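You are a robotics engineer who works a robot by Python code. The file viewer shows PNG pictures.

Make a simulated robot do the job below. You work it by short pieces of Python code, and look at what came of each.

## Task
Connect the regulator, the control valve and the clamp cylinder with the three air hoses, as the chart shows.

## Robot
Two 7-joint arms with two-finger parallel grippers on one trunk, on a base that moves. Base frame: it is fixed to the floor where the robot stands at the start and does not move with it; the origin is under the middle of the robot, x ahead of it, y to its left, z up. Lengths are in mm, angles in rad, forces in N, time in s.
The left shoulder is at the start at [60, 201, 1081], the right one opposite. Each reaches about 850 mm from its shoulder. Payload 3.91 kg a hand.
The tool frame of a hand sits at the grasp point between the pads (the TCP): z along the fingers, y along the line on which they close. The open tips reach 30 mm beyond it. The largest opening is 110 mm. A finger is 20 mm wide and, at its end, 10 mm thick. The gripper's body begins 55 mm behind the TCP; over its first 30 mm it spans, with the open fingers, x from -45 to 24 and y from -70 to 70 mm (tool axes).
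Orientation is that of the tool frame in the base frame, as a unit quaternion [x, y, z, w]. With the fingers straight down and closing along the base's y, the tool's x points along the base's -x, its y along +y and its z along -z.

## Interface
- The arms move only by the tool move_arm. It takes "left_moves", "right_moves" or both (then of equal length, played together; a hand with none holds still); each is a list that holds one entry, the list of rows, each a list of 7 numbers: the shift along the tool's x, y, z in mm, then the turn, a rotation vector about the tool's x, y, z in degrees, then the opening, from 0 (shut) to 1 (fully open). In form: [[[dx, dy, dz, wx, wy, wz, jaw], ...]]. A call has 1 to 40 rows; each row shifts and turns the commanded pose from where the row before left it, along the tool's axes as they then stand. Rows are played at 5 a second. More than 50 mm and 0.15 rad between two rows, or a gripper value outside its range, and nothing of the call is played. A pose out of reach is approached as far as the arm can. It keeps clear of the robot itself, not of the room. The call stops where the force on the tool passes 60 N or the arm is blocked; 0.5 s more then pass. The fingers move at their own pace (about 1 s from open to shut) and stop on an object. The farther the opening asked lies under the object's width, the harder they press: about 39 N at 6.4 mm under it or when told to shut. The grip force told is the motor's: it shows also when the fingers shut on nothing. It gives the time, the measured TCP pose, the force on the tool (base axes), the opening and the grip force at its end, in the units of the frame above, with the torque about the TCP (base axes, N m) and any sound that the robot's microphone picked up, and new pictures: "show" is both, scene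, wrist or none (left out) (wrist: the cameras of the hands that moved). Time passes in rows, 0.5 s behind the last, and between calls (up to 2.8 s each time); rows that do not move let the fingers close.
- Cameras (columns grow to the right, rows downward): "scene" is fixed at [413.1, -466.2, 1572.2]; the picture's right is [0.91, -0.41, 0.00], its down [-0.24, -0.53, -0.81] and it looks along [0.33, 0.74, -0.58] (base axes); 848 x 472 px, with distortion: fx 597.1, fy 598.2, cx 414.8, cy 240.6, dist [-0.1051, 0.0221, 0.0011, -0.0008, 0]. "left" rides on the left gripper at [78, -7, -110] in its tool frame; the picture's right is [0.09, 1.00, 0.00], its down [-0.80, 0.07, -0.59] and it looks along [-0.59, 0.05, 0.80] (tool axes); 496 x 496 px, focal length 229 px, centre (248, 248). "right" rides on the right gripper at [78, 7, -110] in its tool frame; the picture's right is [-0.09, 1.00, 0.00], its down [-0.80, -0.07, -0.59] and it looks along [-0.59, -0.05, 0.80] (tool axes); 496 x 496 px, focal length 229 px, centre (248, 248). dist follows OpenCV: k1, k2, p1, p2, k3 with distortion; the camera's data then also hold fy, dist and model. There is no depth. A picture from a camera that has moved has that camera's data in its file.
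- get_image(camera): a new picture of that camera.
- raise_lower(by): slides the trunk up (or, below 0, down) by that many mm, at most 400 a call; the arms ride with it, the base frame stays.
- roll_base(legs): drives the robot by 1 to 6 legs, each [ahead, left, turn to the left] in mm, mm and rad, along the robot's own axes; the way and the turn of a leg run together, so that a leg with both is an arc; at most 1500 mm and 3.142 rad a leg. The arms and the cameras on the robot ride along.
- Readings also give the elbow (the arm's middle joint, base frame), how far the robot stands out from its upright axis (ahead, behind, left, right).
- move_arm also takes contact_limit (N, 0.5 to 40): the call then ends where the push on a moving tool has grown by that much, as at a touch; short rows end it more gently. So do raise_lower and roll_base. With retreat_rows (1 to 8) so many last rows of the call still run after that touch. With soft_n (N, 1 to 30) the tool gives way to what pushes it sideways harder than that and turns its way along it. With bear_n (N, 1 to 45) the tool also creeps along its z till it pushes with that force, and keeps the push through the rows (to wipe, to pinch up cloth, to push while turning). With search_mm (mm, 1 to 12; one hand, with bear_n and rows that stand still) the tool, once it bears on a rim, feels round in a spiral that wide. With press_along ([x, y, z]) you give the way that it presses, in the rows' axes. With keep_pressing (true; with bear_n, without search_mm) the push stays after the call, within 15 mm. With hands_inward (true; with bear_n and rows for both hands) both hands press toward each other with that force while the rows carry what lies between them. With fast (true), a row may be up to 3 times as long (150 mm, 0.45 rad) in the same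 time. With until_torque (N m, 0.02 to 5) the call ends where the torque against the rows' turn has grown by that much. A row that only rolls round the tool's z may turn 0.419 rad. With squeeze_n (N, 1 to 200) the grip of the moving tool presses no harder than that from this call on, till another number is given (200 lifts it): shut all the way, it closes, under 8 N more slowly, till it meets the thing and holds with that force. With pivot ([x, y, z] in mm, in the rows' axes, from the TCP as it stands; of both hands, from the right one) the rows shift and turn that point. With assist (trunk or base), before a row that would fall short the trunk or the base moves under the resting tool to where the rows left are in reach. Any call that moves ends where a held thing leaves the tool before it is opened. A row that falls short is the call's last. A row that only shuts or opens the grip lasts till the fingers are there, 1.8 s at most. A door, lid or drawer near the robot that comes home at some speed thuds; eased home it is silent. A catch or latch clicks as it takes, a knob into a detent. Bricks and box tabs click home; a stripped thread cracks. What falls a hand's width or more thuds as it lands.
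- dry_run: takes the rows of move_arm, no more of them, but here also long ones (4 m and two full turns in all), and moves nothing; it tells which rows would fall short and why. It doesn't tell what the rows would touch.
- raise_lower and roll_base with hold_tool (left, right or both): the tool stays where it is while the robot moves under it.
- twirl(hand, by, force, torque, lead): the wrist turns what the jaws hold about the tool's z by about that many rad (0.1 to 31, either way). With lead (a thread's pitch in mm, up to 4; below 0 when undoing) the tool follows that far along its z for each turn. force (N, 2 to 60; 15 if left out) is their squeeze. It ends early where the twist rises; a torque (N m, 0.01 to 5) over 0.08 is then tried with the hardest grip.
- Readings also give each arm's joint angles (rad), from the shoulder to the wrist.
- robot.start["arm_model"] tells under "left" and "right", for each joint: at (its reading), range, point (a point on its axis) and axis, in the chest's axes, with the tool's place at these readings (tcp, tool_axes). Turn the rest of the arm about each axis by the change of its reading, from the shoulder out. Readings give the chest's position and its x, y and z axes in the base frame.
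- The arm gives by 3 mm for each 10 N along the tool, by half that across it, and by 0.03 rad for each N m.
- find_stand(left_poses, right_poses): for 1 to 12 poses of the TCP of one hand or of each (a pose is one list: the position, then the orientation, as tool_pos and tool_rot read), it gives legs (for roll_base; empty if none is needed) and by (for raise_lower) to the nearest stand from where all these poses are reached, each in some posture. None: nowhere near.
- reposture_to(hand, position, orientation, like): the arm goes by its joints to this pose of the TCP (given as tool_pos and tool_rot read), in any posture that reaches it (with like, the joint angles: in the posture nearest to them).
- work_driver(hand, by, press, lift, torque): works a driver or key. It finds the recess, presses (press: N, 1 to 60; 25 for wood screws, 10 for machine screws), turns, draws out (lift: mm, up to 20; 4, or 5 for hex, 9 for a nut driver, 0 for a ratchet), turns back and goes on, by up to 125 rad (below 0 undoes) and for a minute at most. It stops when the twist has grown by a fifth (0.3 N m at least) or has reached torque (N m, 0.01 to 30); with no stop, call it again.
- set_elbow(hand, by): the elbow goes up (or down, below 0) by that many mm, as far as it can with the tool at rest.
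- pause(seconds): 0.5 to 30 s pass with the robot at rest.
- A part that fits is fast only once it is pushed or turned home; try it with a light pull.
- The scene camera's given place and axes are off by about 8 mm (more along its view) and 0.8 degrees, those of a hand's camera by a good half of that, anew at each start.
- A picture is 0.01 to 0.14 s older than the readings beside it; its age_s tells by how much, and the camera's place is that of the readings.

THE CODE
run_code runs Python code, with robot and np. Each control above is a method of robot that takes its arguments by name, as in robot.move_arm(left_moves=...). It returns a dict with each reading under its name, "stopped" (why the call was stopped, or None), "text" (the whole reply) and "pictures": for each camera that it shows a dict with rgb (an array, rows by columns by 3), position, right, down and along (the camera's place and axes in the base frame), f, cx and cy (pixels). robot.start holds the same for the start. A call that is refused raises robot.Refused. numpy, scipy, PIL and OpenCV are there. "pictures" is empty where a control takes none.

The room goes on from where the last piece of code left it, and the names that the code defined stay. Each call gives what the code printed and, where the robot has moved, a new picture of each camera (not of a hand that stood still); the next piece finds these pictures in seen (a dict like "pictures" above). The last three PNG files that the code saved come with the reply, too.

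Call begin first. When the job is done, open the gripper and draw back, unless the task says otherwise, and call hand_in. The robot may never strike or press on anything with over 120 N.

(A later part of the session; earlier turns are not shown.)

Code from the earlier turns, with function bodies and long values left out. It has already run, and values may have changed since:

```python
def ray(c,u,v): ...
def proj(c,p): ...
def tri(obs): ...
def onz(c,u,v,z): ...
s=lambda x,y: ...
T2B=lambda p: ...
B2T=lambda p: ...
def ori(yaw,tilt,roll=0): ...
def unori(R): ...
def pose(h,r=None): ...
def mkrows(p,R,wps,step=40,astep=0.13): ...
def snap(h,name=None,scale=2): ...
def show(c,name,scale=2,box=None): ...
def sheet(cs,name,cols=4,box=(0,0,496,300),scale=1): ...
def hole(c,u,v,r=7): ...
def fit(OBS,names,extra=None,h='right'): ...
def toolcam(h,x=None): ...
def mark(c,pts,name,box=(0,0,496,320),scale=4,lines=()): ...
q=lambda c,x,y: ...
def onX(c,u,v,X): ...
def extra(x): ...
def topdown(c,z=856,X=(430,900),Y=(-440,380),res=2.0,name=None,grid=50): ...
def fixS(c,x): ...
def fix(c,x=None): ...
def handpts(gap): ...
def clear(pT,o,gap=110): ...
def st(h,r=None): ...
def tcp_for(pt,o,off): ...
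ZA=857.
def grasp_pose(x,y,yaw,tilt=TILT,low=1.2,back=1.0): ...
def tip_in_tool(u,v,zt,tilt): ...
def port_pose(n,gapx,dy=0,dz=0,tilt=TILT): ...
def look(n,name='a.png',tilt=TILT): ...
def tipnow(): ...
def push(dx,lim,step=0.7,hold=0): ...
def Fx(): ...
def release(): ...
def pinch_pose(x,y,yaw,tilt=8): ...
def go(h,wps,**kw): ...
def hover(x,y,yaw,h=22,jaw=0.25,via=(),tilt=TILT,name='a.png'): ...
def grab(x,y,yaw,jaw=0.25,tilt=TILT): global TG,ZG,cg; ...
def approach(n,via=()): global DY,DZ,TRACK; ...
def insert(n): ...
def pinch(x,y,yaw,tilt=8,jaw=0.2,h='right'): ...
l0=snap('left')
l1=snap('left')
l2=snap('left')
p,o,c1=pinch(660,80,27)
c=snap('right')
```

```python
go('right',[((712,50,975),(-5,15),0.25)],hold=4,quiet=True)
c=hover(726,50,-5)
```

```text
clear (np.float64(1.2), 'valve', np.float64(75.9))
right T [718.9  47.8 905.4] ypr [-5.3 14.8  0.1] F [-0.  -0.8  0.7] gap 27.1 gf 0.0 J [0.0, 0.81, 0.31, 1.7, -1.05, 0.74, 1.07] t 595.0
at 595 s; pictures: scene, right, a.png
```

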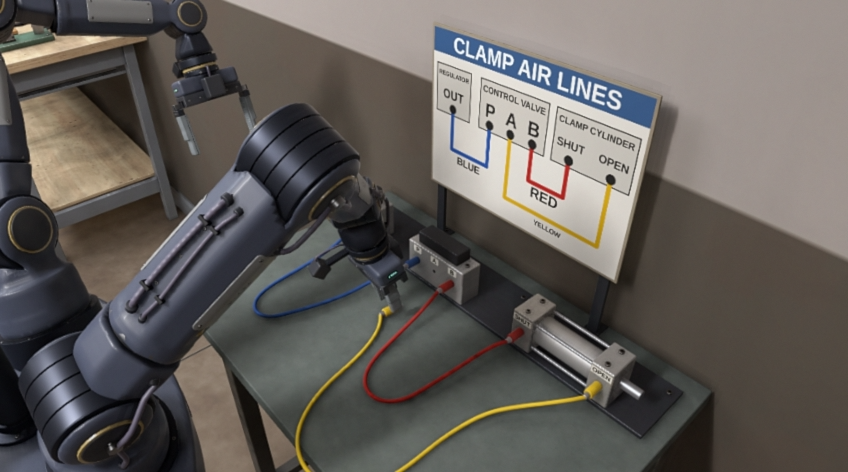

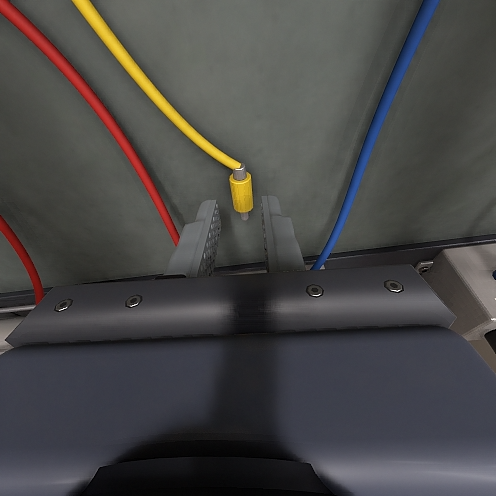

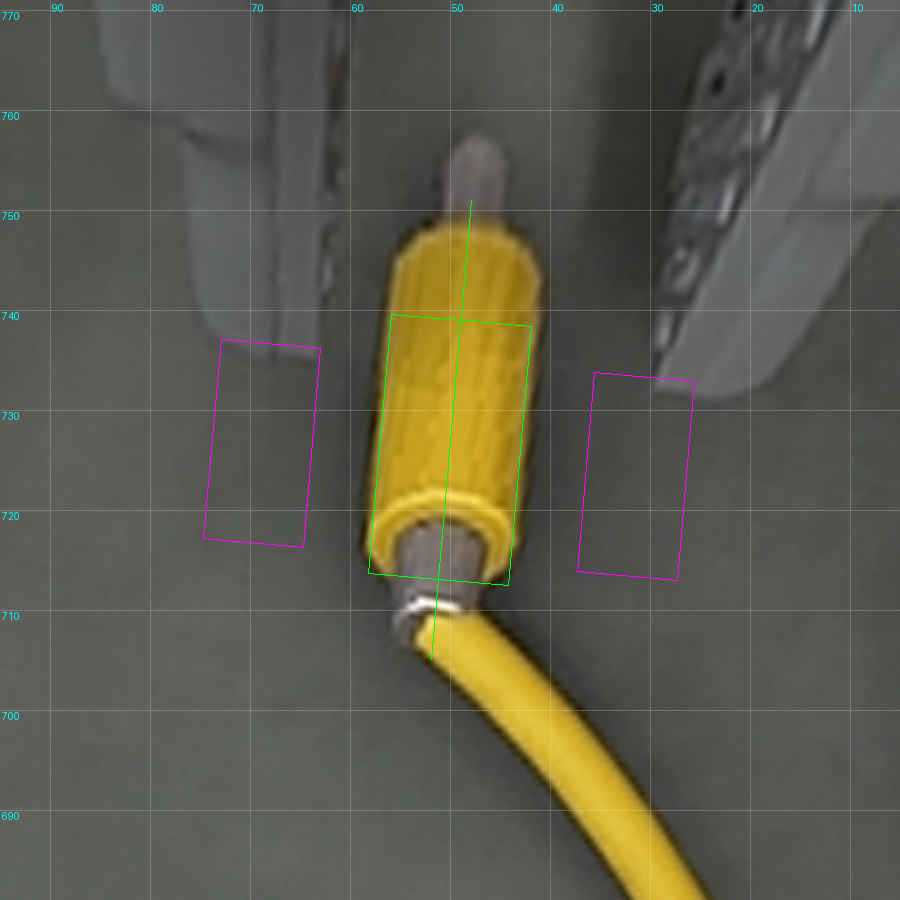

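```python
grab(726.8,50.5,-5)
```

```text
right T [719.1  51.1 883.1] ypr [-5.2 15.2 -0.1] F [-0.1  0.7 -0.5] gap 27.1 gf 0.1 J [0.0, 0.86, 0.29, 1.71, -1.12, 0.71, 1.14] t 597.8
right T [719.   51.1 882.8] ypr [-5.2 15.1 -0.1] F [ 0.6  0.6 -0.4] gap 13.3 gf 38.9 J [0.0, 0.86, 0.29, 1.71, -1.12, 0.71, 1.14] t 598.9
right T [719.1  51.8 921.3] ypr [-4.9 14.9 -0. ] F [-0.   0.3 -0.6] gap 13.3 gf 39.1 J [0.0, 0.78, 0.34, 1.7, -1.03, 0.79, 1.05] t 600.6
z at grasp [883.5 883.1 882.8 881.3] 882.6749999999998 tilt 15.122924242943837
at 601 s; pictures: scene, right, a.png
```

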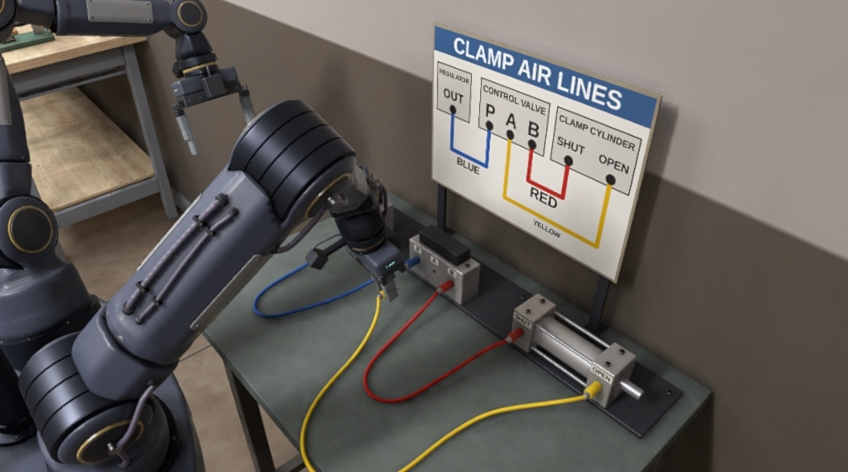

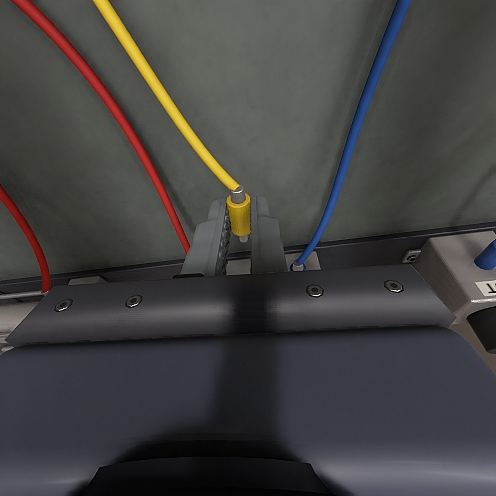

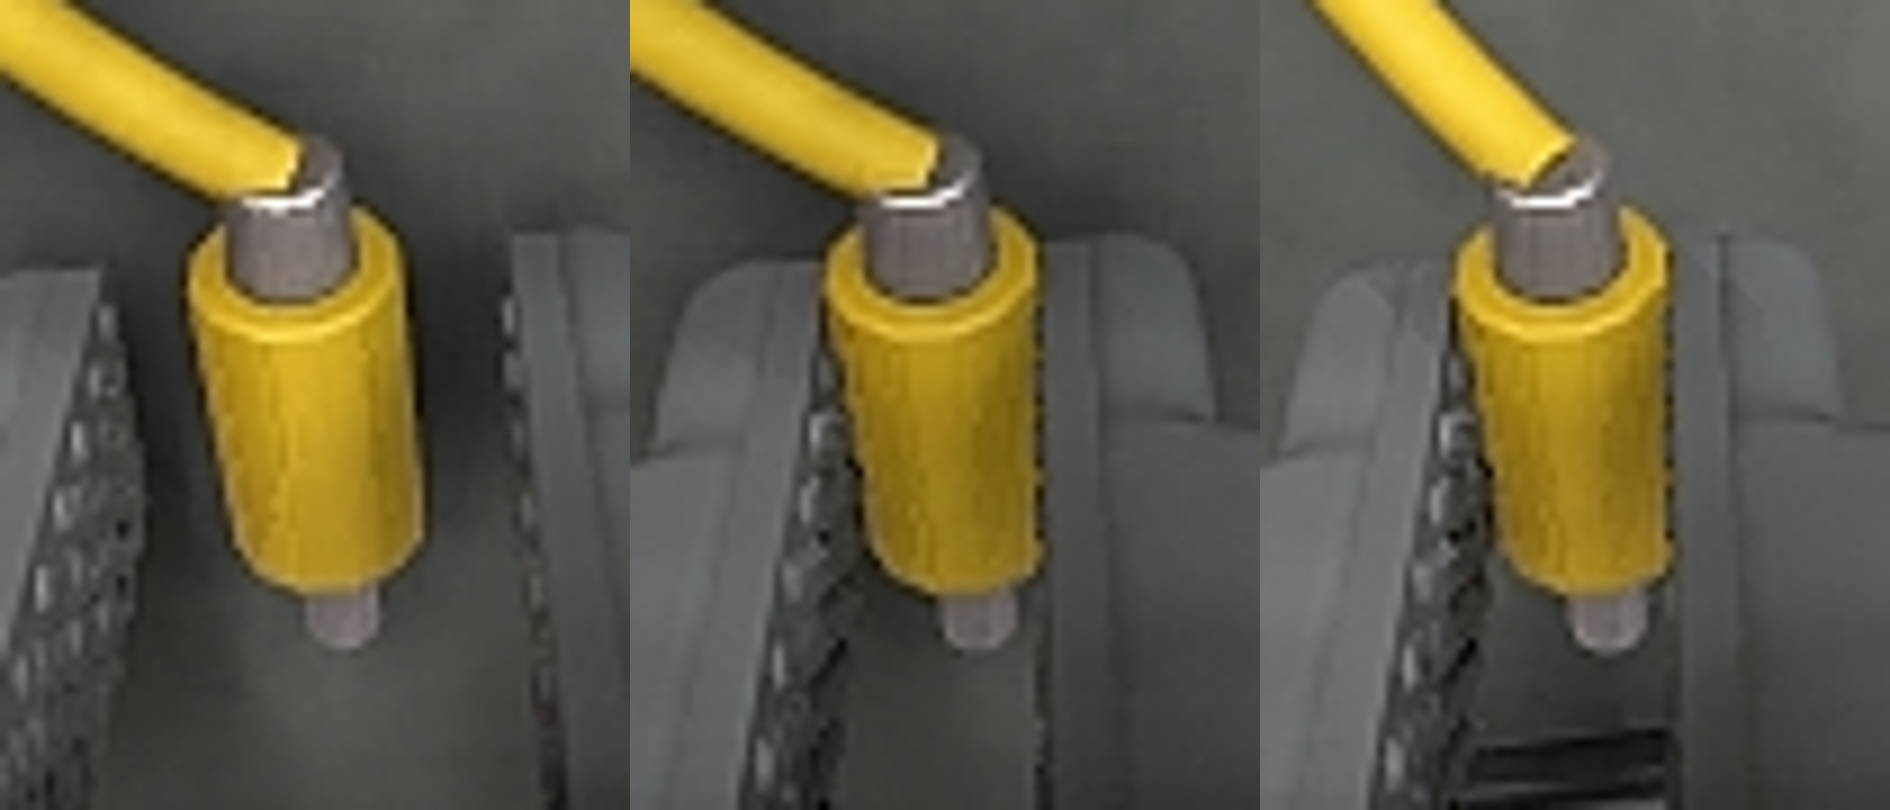

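```python
TIP=tip_in_tool(243.3,239.9,ZG,TG)
approach('A')
```

```text
tip rel TCP (level frame) [ 34.2  -0.  -25.7]
clear (np.float64(39.1), 'valve', np.float64(4.5))
right T [782.   45.2 921.1] ypr [ 0.  15.   0.2] F [-0.2 -0.   0. ] gap 13.3 gf 39.0 J [0.05, 0.9, 0.38, 1.44, -0.96, 0.86, 0.78] t 604.5
pred px 244.6 246.0 found 244.0 248.2 area 45 hole-tip (cmd pose) [12.  -0.5 -1.6] hole [827.2  44.9 893.3] meas-cmd [ 0.9 -0.1  0.5]
right T [784.1  46.  920.1] ypr [ 0.  15.   0.2] F [-0.1  0.3  0. ] gap 13.3 gf 39.0 J [0.05, 0.91, 0.38, 1.43, -0.96, 0.86, 0.78] t 605.6
pred px 245.1 246.6 found 243.8 246.6 area 44 hole-tip (cmd pose) [ 9.  -0.4 -0.8] hole [827.2  44.4 893.2] meas-cmd [0.1 1.3 0.4]
DY,DZ -0.8889166909450139 -1.2831533226459668
at 606 s; pictures: scene, right, b.png, a.png
```

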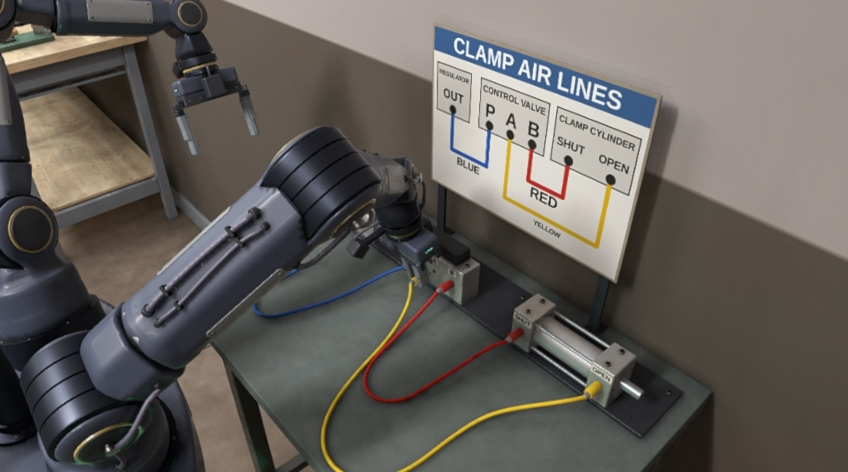

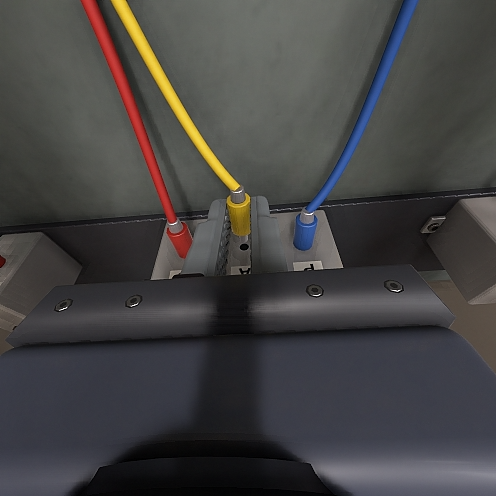

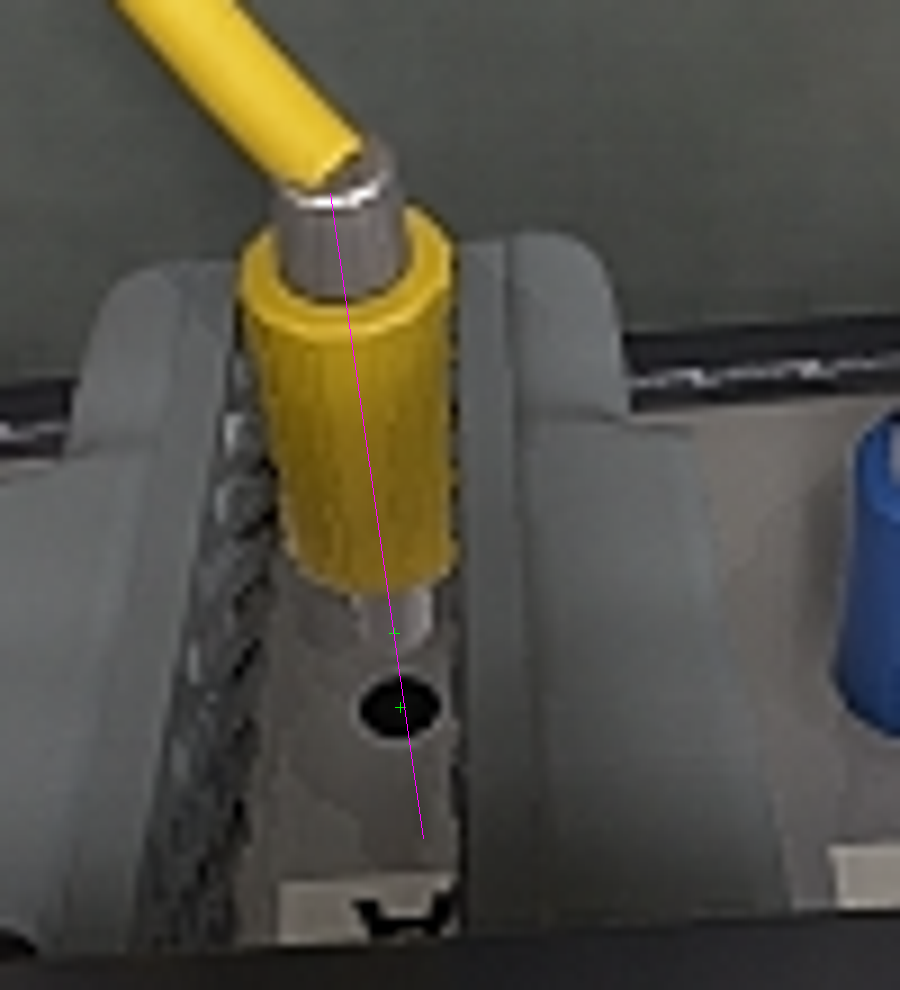

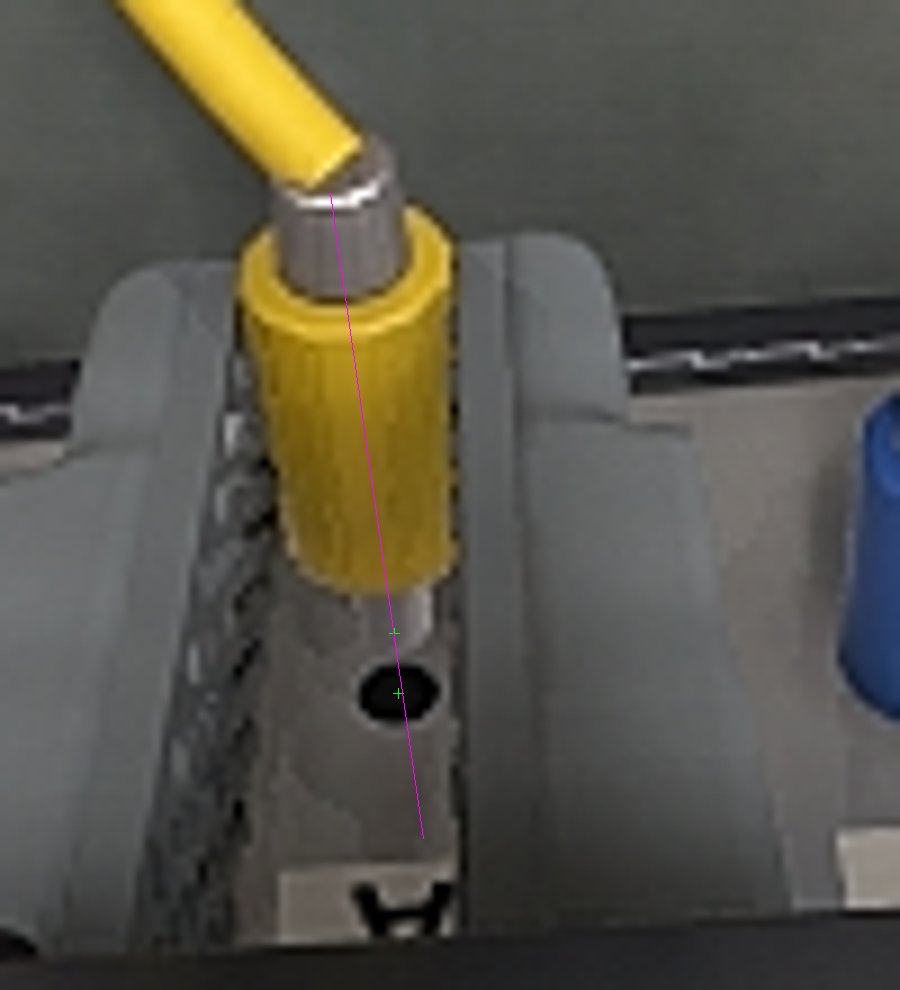

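```python
DZ=-1.0
ok=insert('A')
if ok:
    release();TRACK=True
    c=snap('right');show(c,'a.png',5,(120,130,370,280))
    go('right',[((740,40,1020),(0,10),0.25),((620,-20,1130),(0,-6),1.0)],hold=3)
    c=snap('right');topdown(c,z=ZA,X=(400,870),name='b.png')
```

```text
right T [802.2  43.7 919.9] ypr [-0.  14.8  0.2] F [-0.8 -0.1 -0.5] gap 13.3 gf 39.1 J [0.05, 0.95, 0.38, 1.35, -0.94, 0.89, 0.73] t 610.6
   >> stopped in row 18 (right hand): the force on the tool changed by as much as was asked; the commanded pose now lies on the row's line, as far along as the tool got
   tip [836.3  43.8 894. ]
right T [802.2  44.1 919.9] ypr [-0.2 14.7 -0.4] F [-7.9 -1.9 -0.1] gap 13.3 gf 38.6 J [0.04, 0.96, 0.38, 1.34, -0.94, 0.9, 0.73] t 611.9
   tip [836.2  43.7 894. ] [-0.08, 0.12, -0.07]
right T [802.8  44.  920.1] ypr [-0.1 14.2 -0.4] F [-11.7  -1.2   1.1] gap 13.3 gf 38.9 J [0.04, 0.96, 0.38, 1.33, -0.94, 0.91, 0.72] t 613.3
   tip [836.6  43.7 893.9] [-0.09, 0.22, -0.05]
right T [806.1  43.4 920.3] ypr [-0.1 14.3 -0.5] F [-9.7 -0.   1.6] gap 13.3 gf 38.9 J [0.04, 0.96, 0.38, 1.31, -0.94, 0.92, 0.71] t 614.7
   >> heard: snap
   tip [839.9  43.1 894.2] [-0.08, 0.19, -0.03]
right T [807.1  43.6 920. ] ypr [-0.1 14.  -0.4] F [-15.8  -2.1   2.2] gap 13.3 gf 39.2 J [0.04, 0.97, 0.38, 1.3, -0.93, 0.92, 0.7] t 616.1
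   tip [840.8  43.4 893.7] [-0.13, 0.22, -0.01]
snapped True
right T [807.   43.7 919.9] ypr [ 0.  14.4 -0.2] F [-10.   -1.3   1.6] gap 13.3 gf 38.7 J [0.04, 0.97, 0.38, 1.31, -0.93, 0.92, 0.71] t 617.5
   tip [840.9  43.6 893.8] [-0.07, 0.18, -0.02]
right T [806.8  43.6 919.7] ypr [-0.1 14.8 -0.4] F [-3.1 -0.9 -0.3] gap 13.3 gf 38.8 J [0.04, 0.96, 0.38, 1.32, -0.94, 0.91, 0.72] t 618.9
   tip [840.8  43.4 893.8] [-0.08, 0.14, -0.01]
right T [806.8  43.6 919.6] ypr [-0.1 15.1 -0.2] F [ 0.3 -0.2 -1.2] gap 13.3 gf 39.3 J [0.04, 0.96, 0.38, 1.32, -0.94, 0.9, 0.72] t 620.3
   tip [841.   43.5 893.9] [-0.01, 0.02, 0.02]
right T [806.6  43.6 919.5] ypr [-0.1 15.1 -0.2] F [ 5.3 -0.7 -3.7] gap 13.3 gf 38.8 J [0.04, 0.96, 0.38, 1.33, -0.94, 0.89, 0.73] t 621.7
   tip [840.8  43.4 893.8] [-0.02, -0.02, 0.0]
holds True
right T [806.8  45.9 919.7] ypr [-0.1 15.  -0.3] F [ 0.3 -0.2 -0.5] gap 27.4 gf 0.0 J [0.04, 0.96, 0.38, 1.32, -0.94, 0.9, 0.72] t 624.0
right T [779.3  45.3 978.7] ypr [ 0.  15.  -0.3] F [-0.6 -0.2  0.2] gap 27.4 gf 0.0 J [0.02, 0.81, 0.41, 1.41, -0.88, 0.97, 0.72] t 627.0
right T [ 617.7  -18.9 1129.9] ypr [ 0.1 -5.7 -0.3] F [ 0.3  0.4 -0.3] gap 110.1 gf 0.1 J [0.16, 0.36, 0.56, 1.55, -0.47, 1.54, 0.49] t 629.2
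at 629 s; pictures: scene, right, a.png, b.png
```

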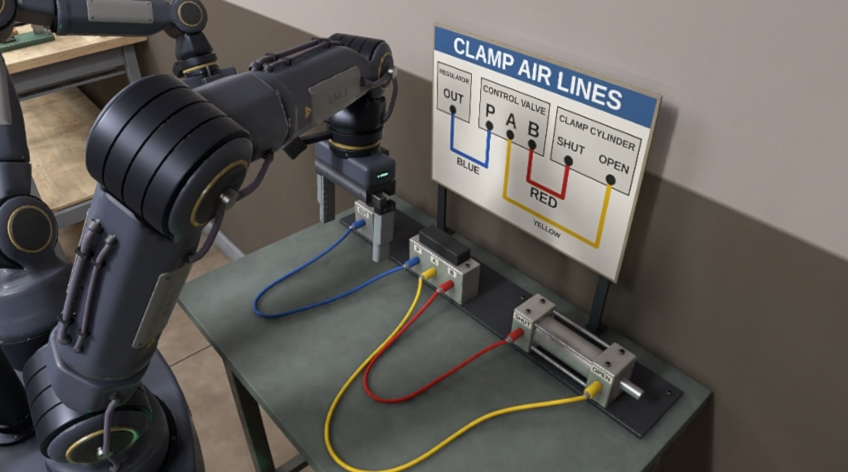

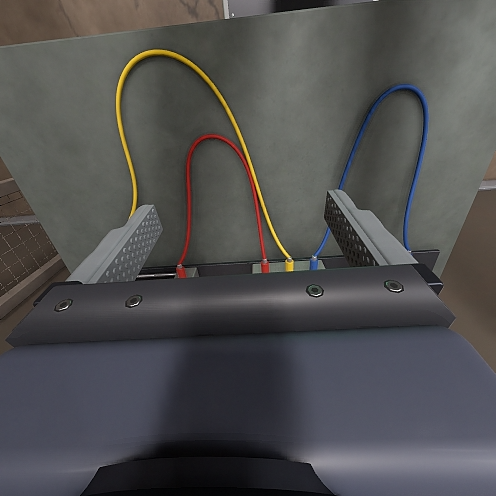

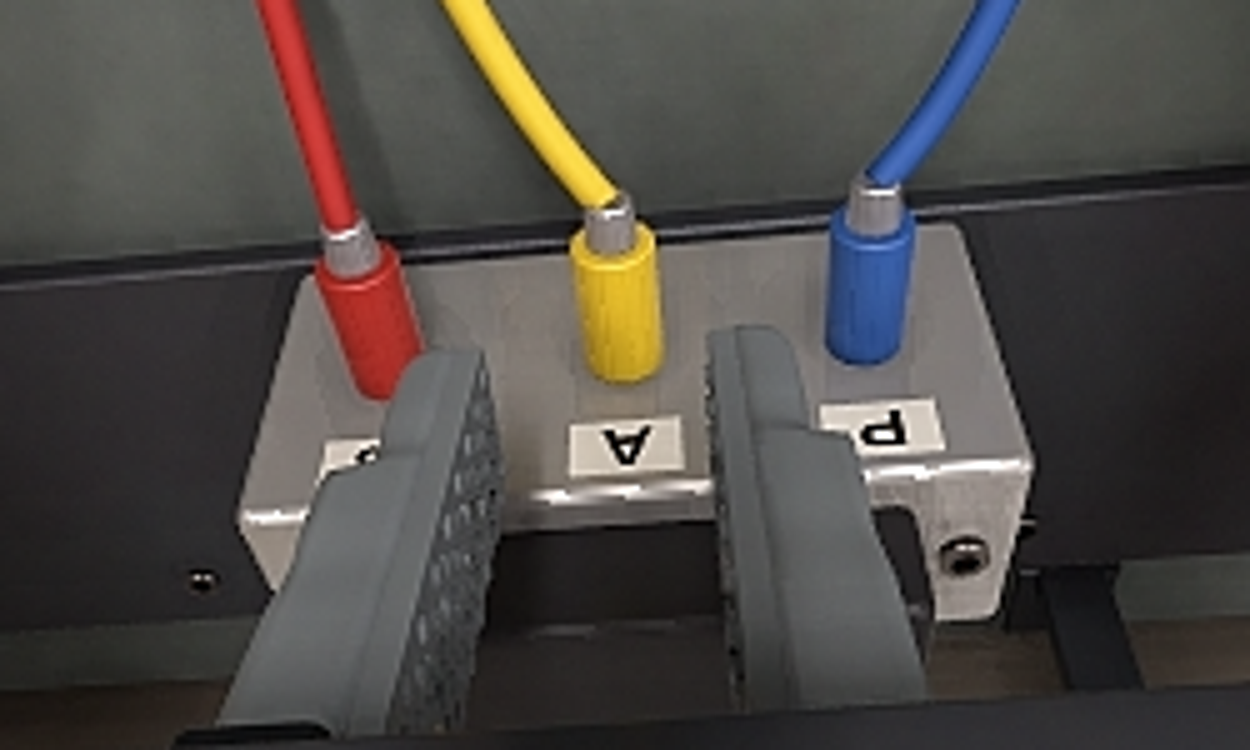

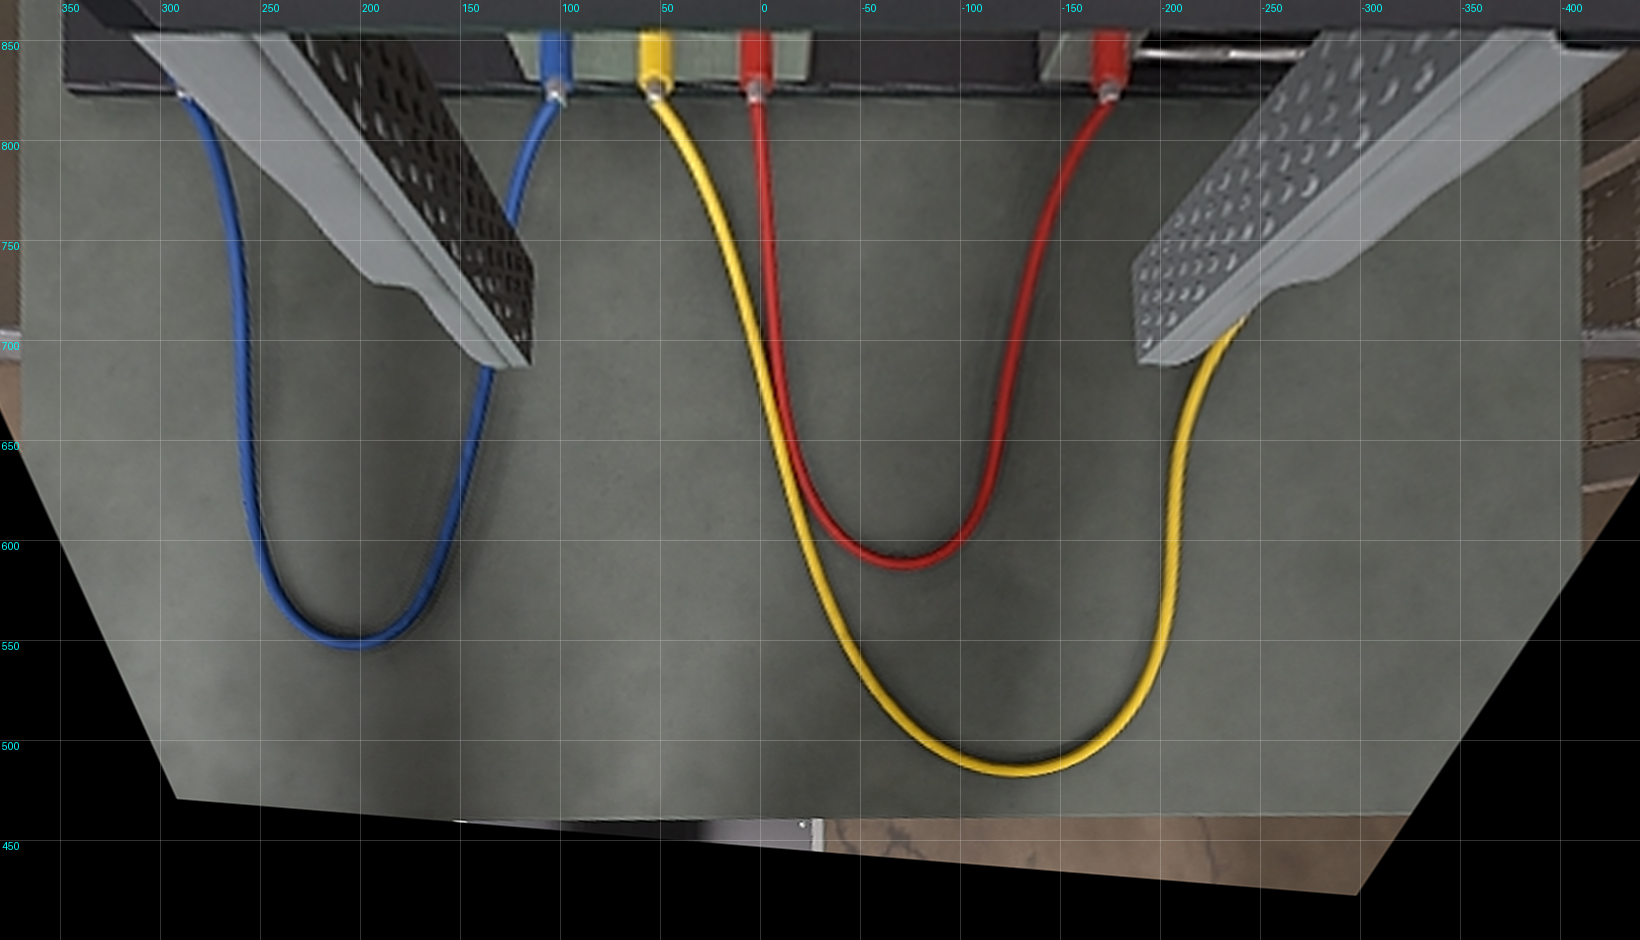

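```python
go('left',[((480,480,1180),(-20,5),1.0)],quiet=True)
cs=[]
for y in (-270,-120,60,250):
    p=(812,y,1015);o=(90,0) if y<200 else (90,10)
    print(clear(p,o,110))
    go('right',[(p,o,1.0)] if y>-200 else [((700,-200,1060),(60,0),1.0),(p,o,1.0)],hold=3)
    cs.append(snap('right'))
sheet(cs,'a.png',2,box=(100,20,400,240),scale=3)
```

```text
(np.float64(135.0), 'open', np.float64(57.4))
right T [ 812.6 -270.4 1017.6] ypr [90.1 -0.3 -0.2] F [-0.2 -0.2 -0.5] gap 110.1 gf 0.2 J [0.46, 0.99, 0.6, 0.58, -0.84, 1.59, -1.73] t 635.9
(np.float64(135.0), 'shut', np.float64(57.6))
right T [ 811.3 -117.4 1015.2] ypr [90.1 -0.3 -0.2] F [-0.3 -0.1  0. ] gap 110.1 gf 0.0 J [0.3, 0.92, 0.62, 0.92, -0.84, 1.49, -1.35] t 637.6
(np.float64(135.0), 'vtop', np.float64(37.0))
right T [ 812.1   62.  1014.9] ypr [90.   0.   0.2] F [ 0.5  0.3 -1. ] gap 110.1 gf 0.1 J [-0.0, 1.06, 0.62, 0.87, -0.85, 1.51, -1.05] t 640.0
(np.float64(133.7), 'knob', np.float64(25.7))
right T [ 811.4  249.4 1017. ] ypr [89.9  9.8  0. ] F [-0.4 -0.2  0.6] gap 110.1 gf 0.0 J [-0.33, 1.33, 0.66, 0.46, -0.79, 1.55, -0.95] t 641.6
at 642 s; pictures: scene, right, left, a.png
```

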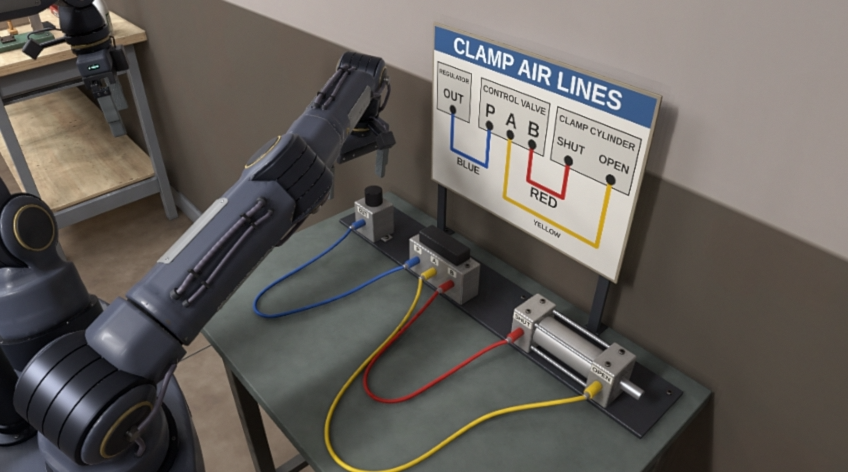

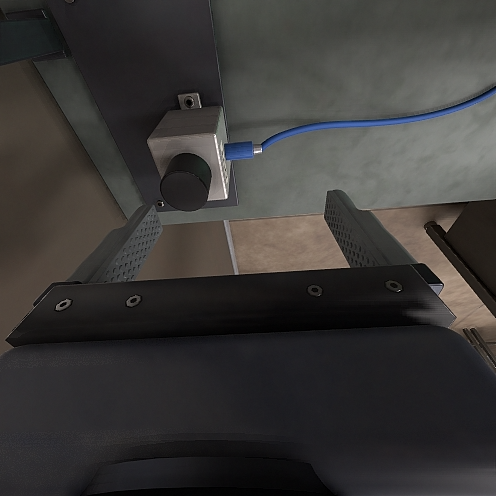

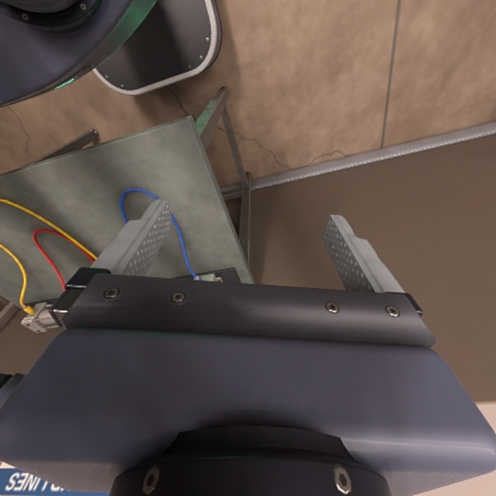

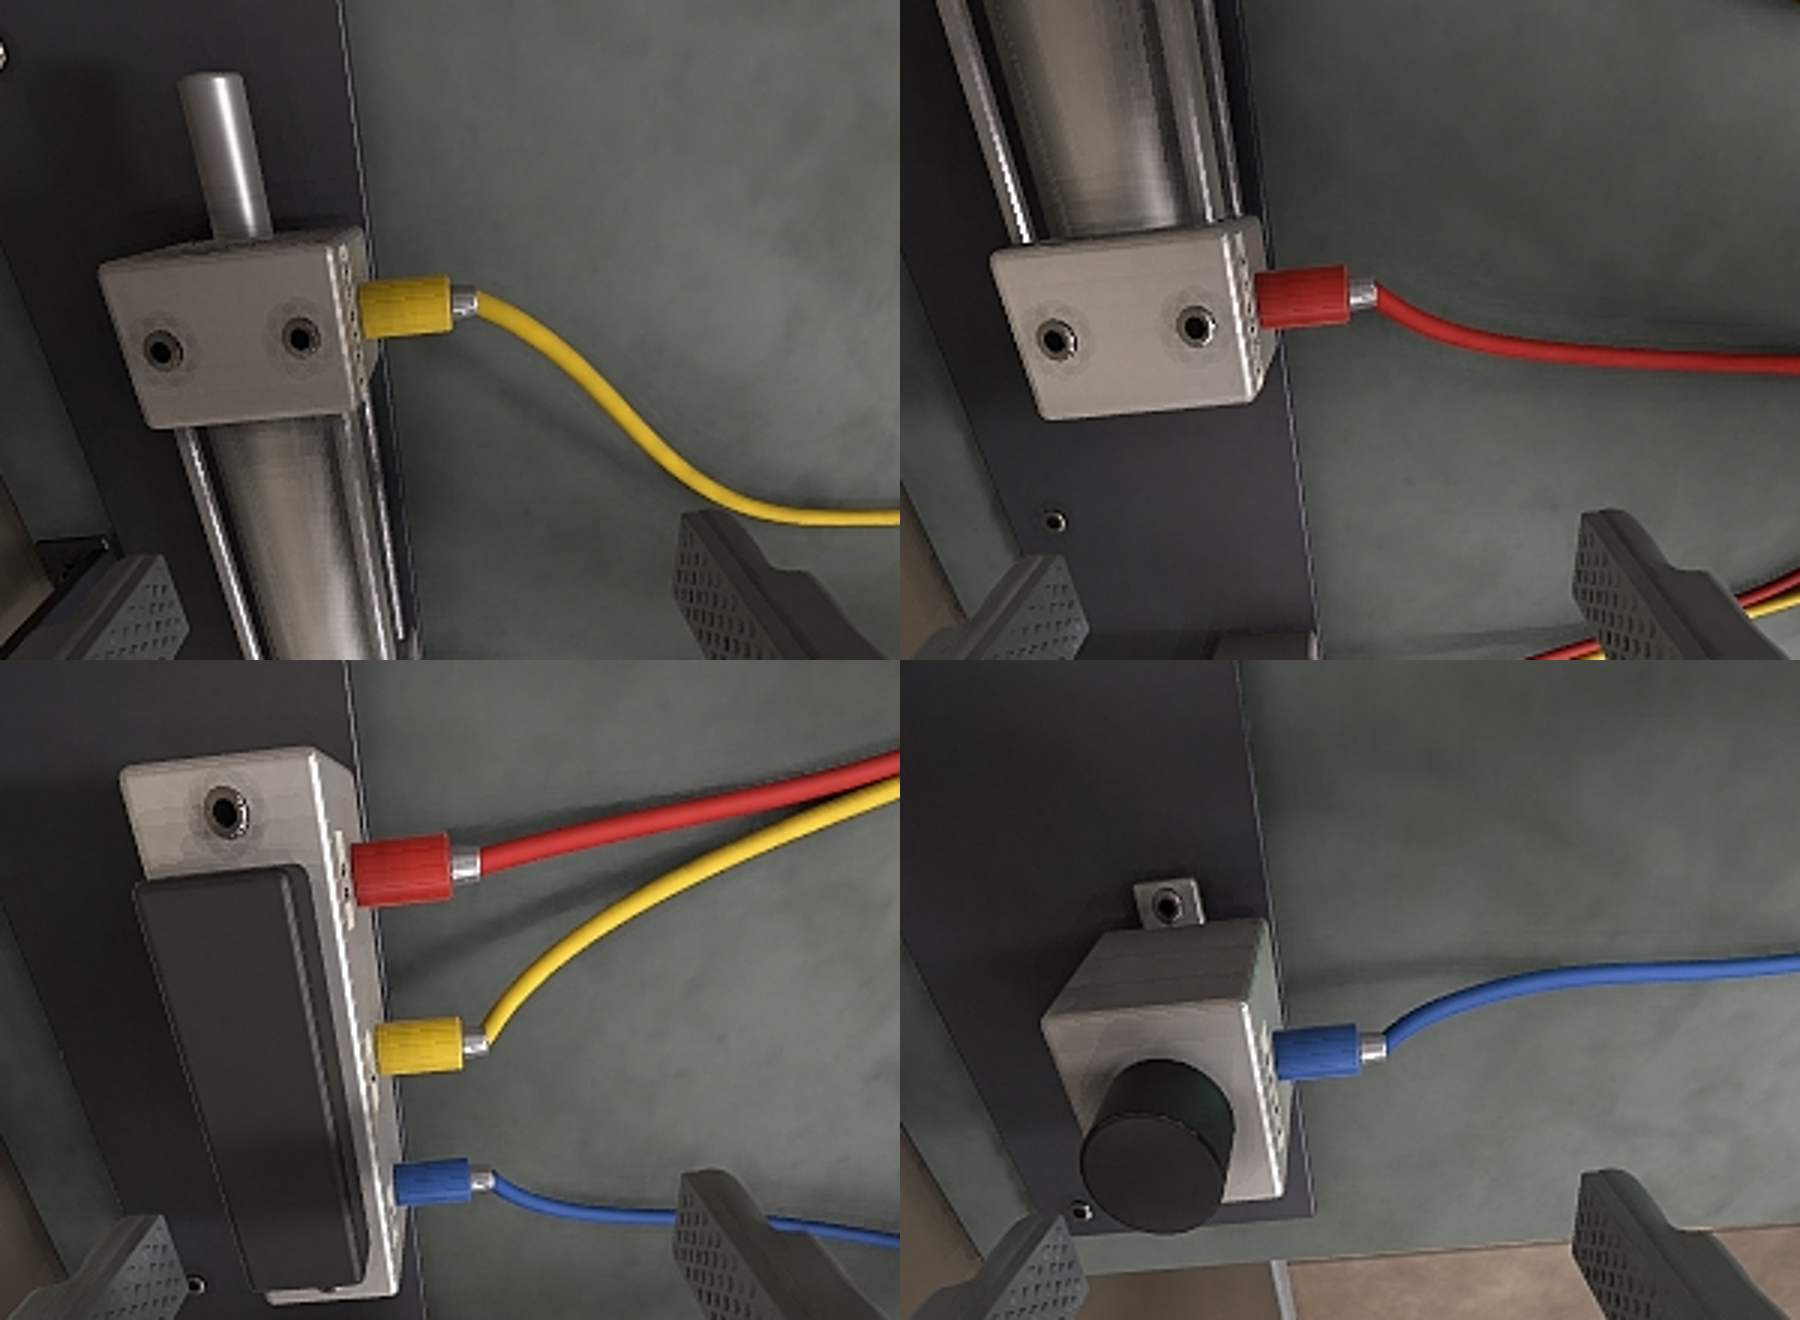

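```python
r=go('right',[((700,200,1080),(60,5),1.0),((520,0,1160),(0,0),1.0)],hold=2)
try:
    print(r['text'] if isinstance(r,dict) else r)
except Exception as e:
    print(e)
from PIL import Image
p=robot.get_image(camera='scene')
im=p['pictures']['scene']['rgb'] if 'pictures' in p else p['rgb']
Image.fromarray(np.asarray(im).astype('uint8')).resize((1696,944),Image.LANCZOS).save('final_scene.png')
```

```text
right T [ 520.6   -1.2 1158.2] ypr [-0.2  0.2  0.1] F [0.3 0.1 1.1] gap 110.1 gf 0.1 J [0.04, 0.0, 0.5, 1.84, -0.32, 1.45, 0.52] t 645.0
time: 645.0
left_tool_pos: [323.3, 593.7, 1180.3]
left_tool_rot: [0.029, 0.999, -0.002, 0.045]
left_contact_force: [-0.4, -0.2, 0.4]
left_mean force: [0.2, -0.1, 0.01]
left_torque: [0.04, -0.03, -0.01]
left_finger_gap: 109.9
left_gripper_force: 0.0
left_joint angles: [0.672, -0.332, 0.443, 1.857, -0.148, 1.428, -0.595]
left_elbow: [36.0, 437.7, 1405.2]
right_tool_pos: [499.2, 147.7, 1158.2]
right_tool_rot: [-0.143, 0.99, 0.001, 0.002]
right_contact_force: [0.3, 0.2, 1.1]
right_mean force: [-0.25, -0.94, 0.11]
right_torque: [0.03, 0.02, -0.02]
right_finger_gap: 110.1
right_gripper_force: 0.1
right_joint angles: [0.045, 0.003, 0.497, 1.843, -0.318, 1.454, 0.518]
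right_elbow: [280.9, -79.9, 1399.9]
right joints allow a turn about the tool's z of: [2.443, -3.491]
trunk travel left (down, up): [-526.0, 64.0]
robot x, y, heading: [134.0, 208.2, 0.295]
stands out: [384.0, 287.0, 386.0, 390.0]
chest position: [132.5, 207.8, 1082.8]
chest axes: [[0.9571, 0.2898, -0.0009], [-0.2898, 0.9571, -0.0002], [0.0008, 0.0004, 1.0]]
at 645 s; pictures: scene, right, final_scene.png
```

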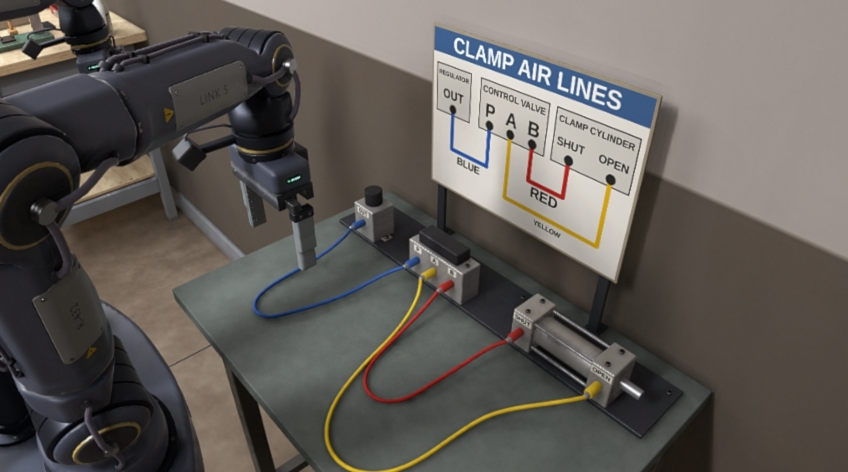

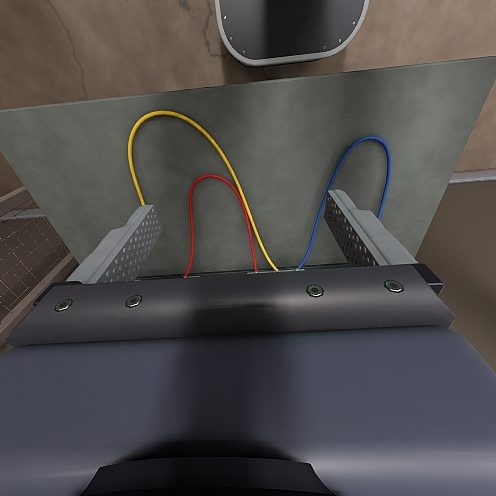

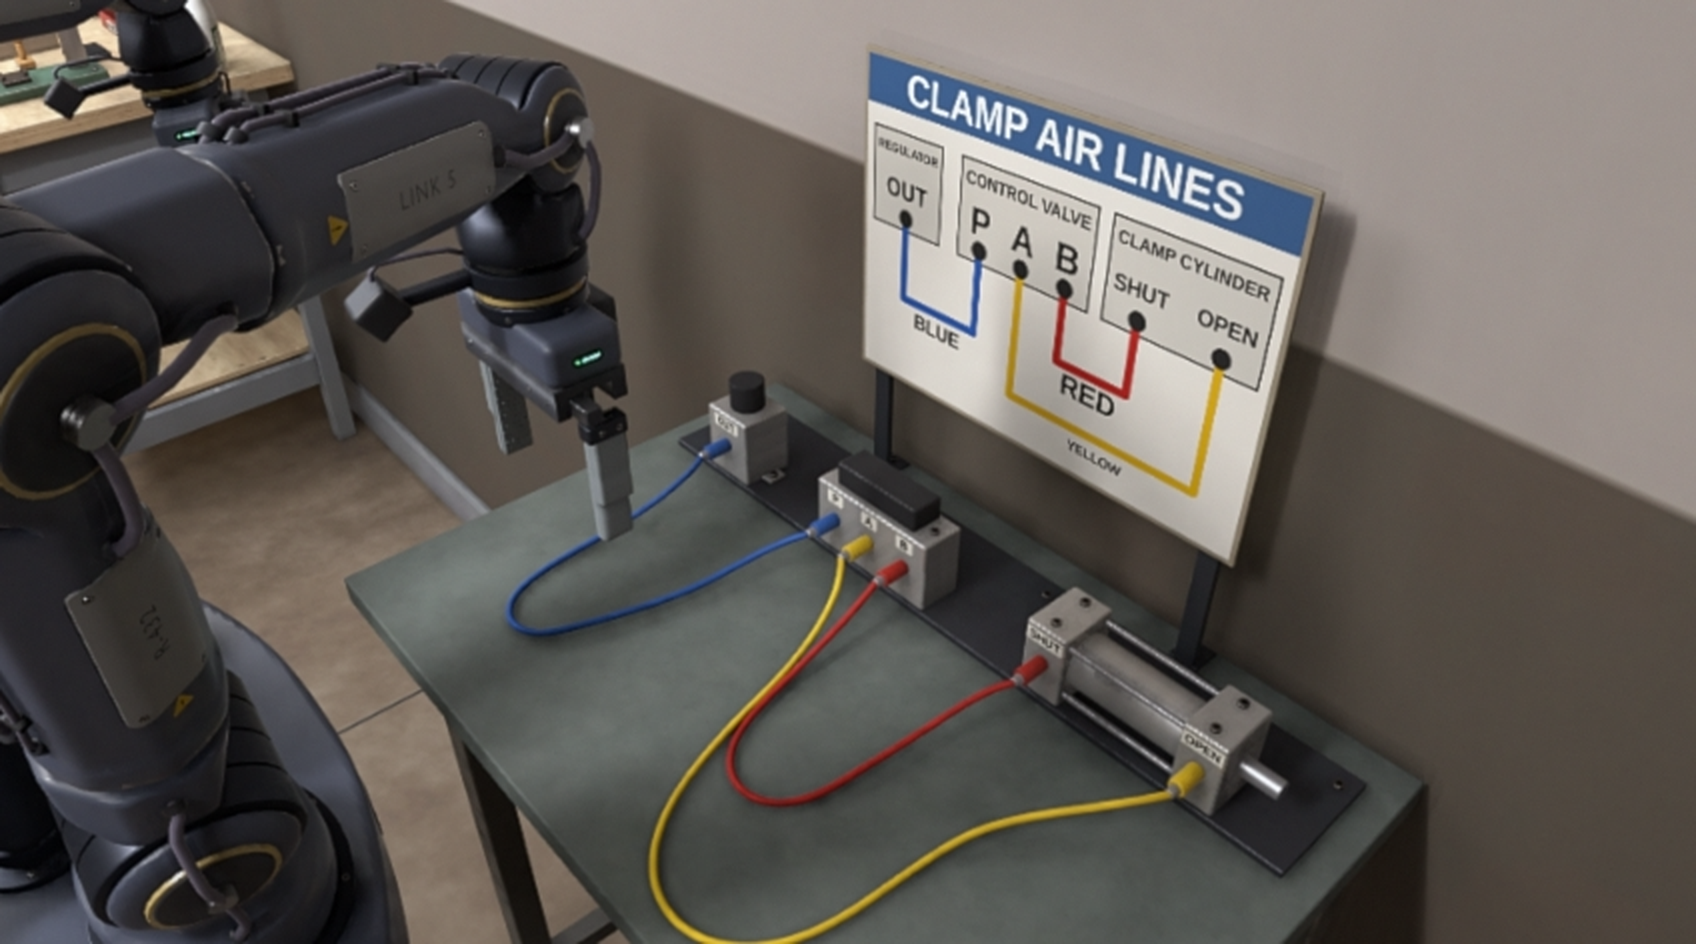

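Request:
hand_in()

```text
Handed in.
```

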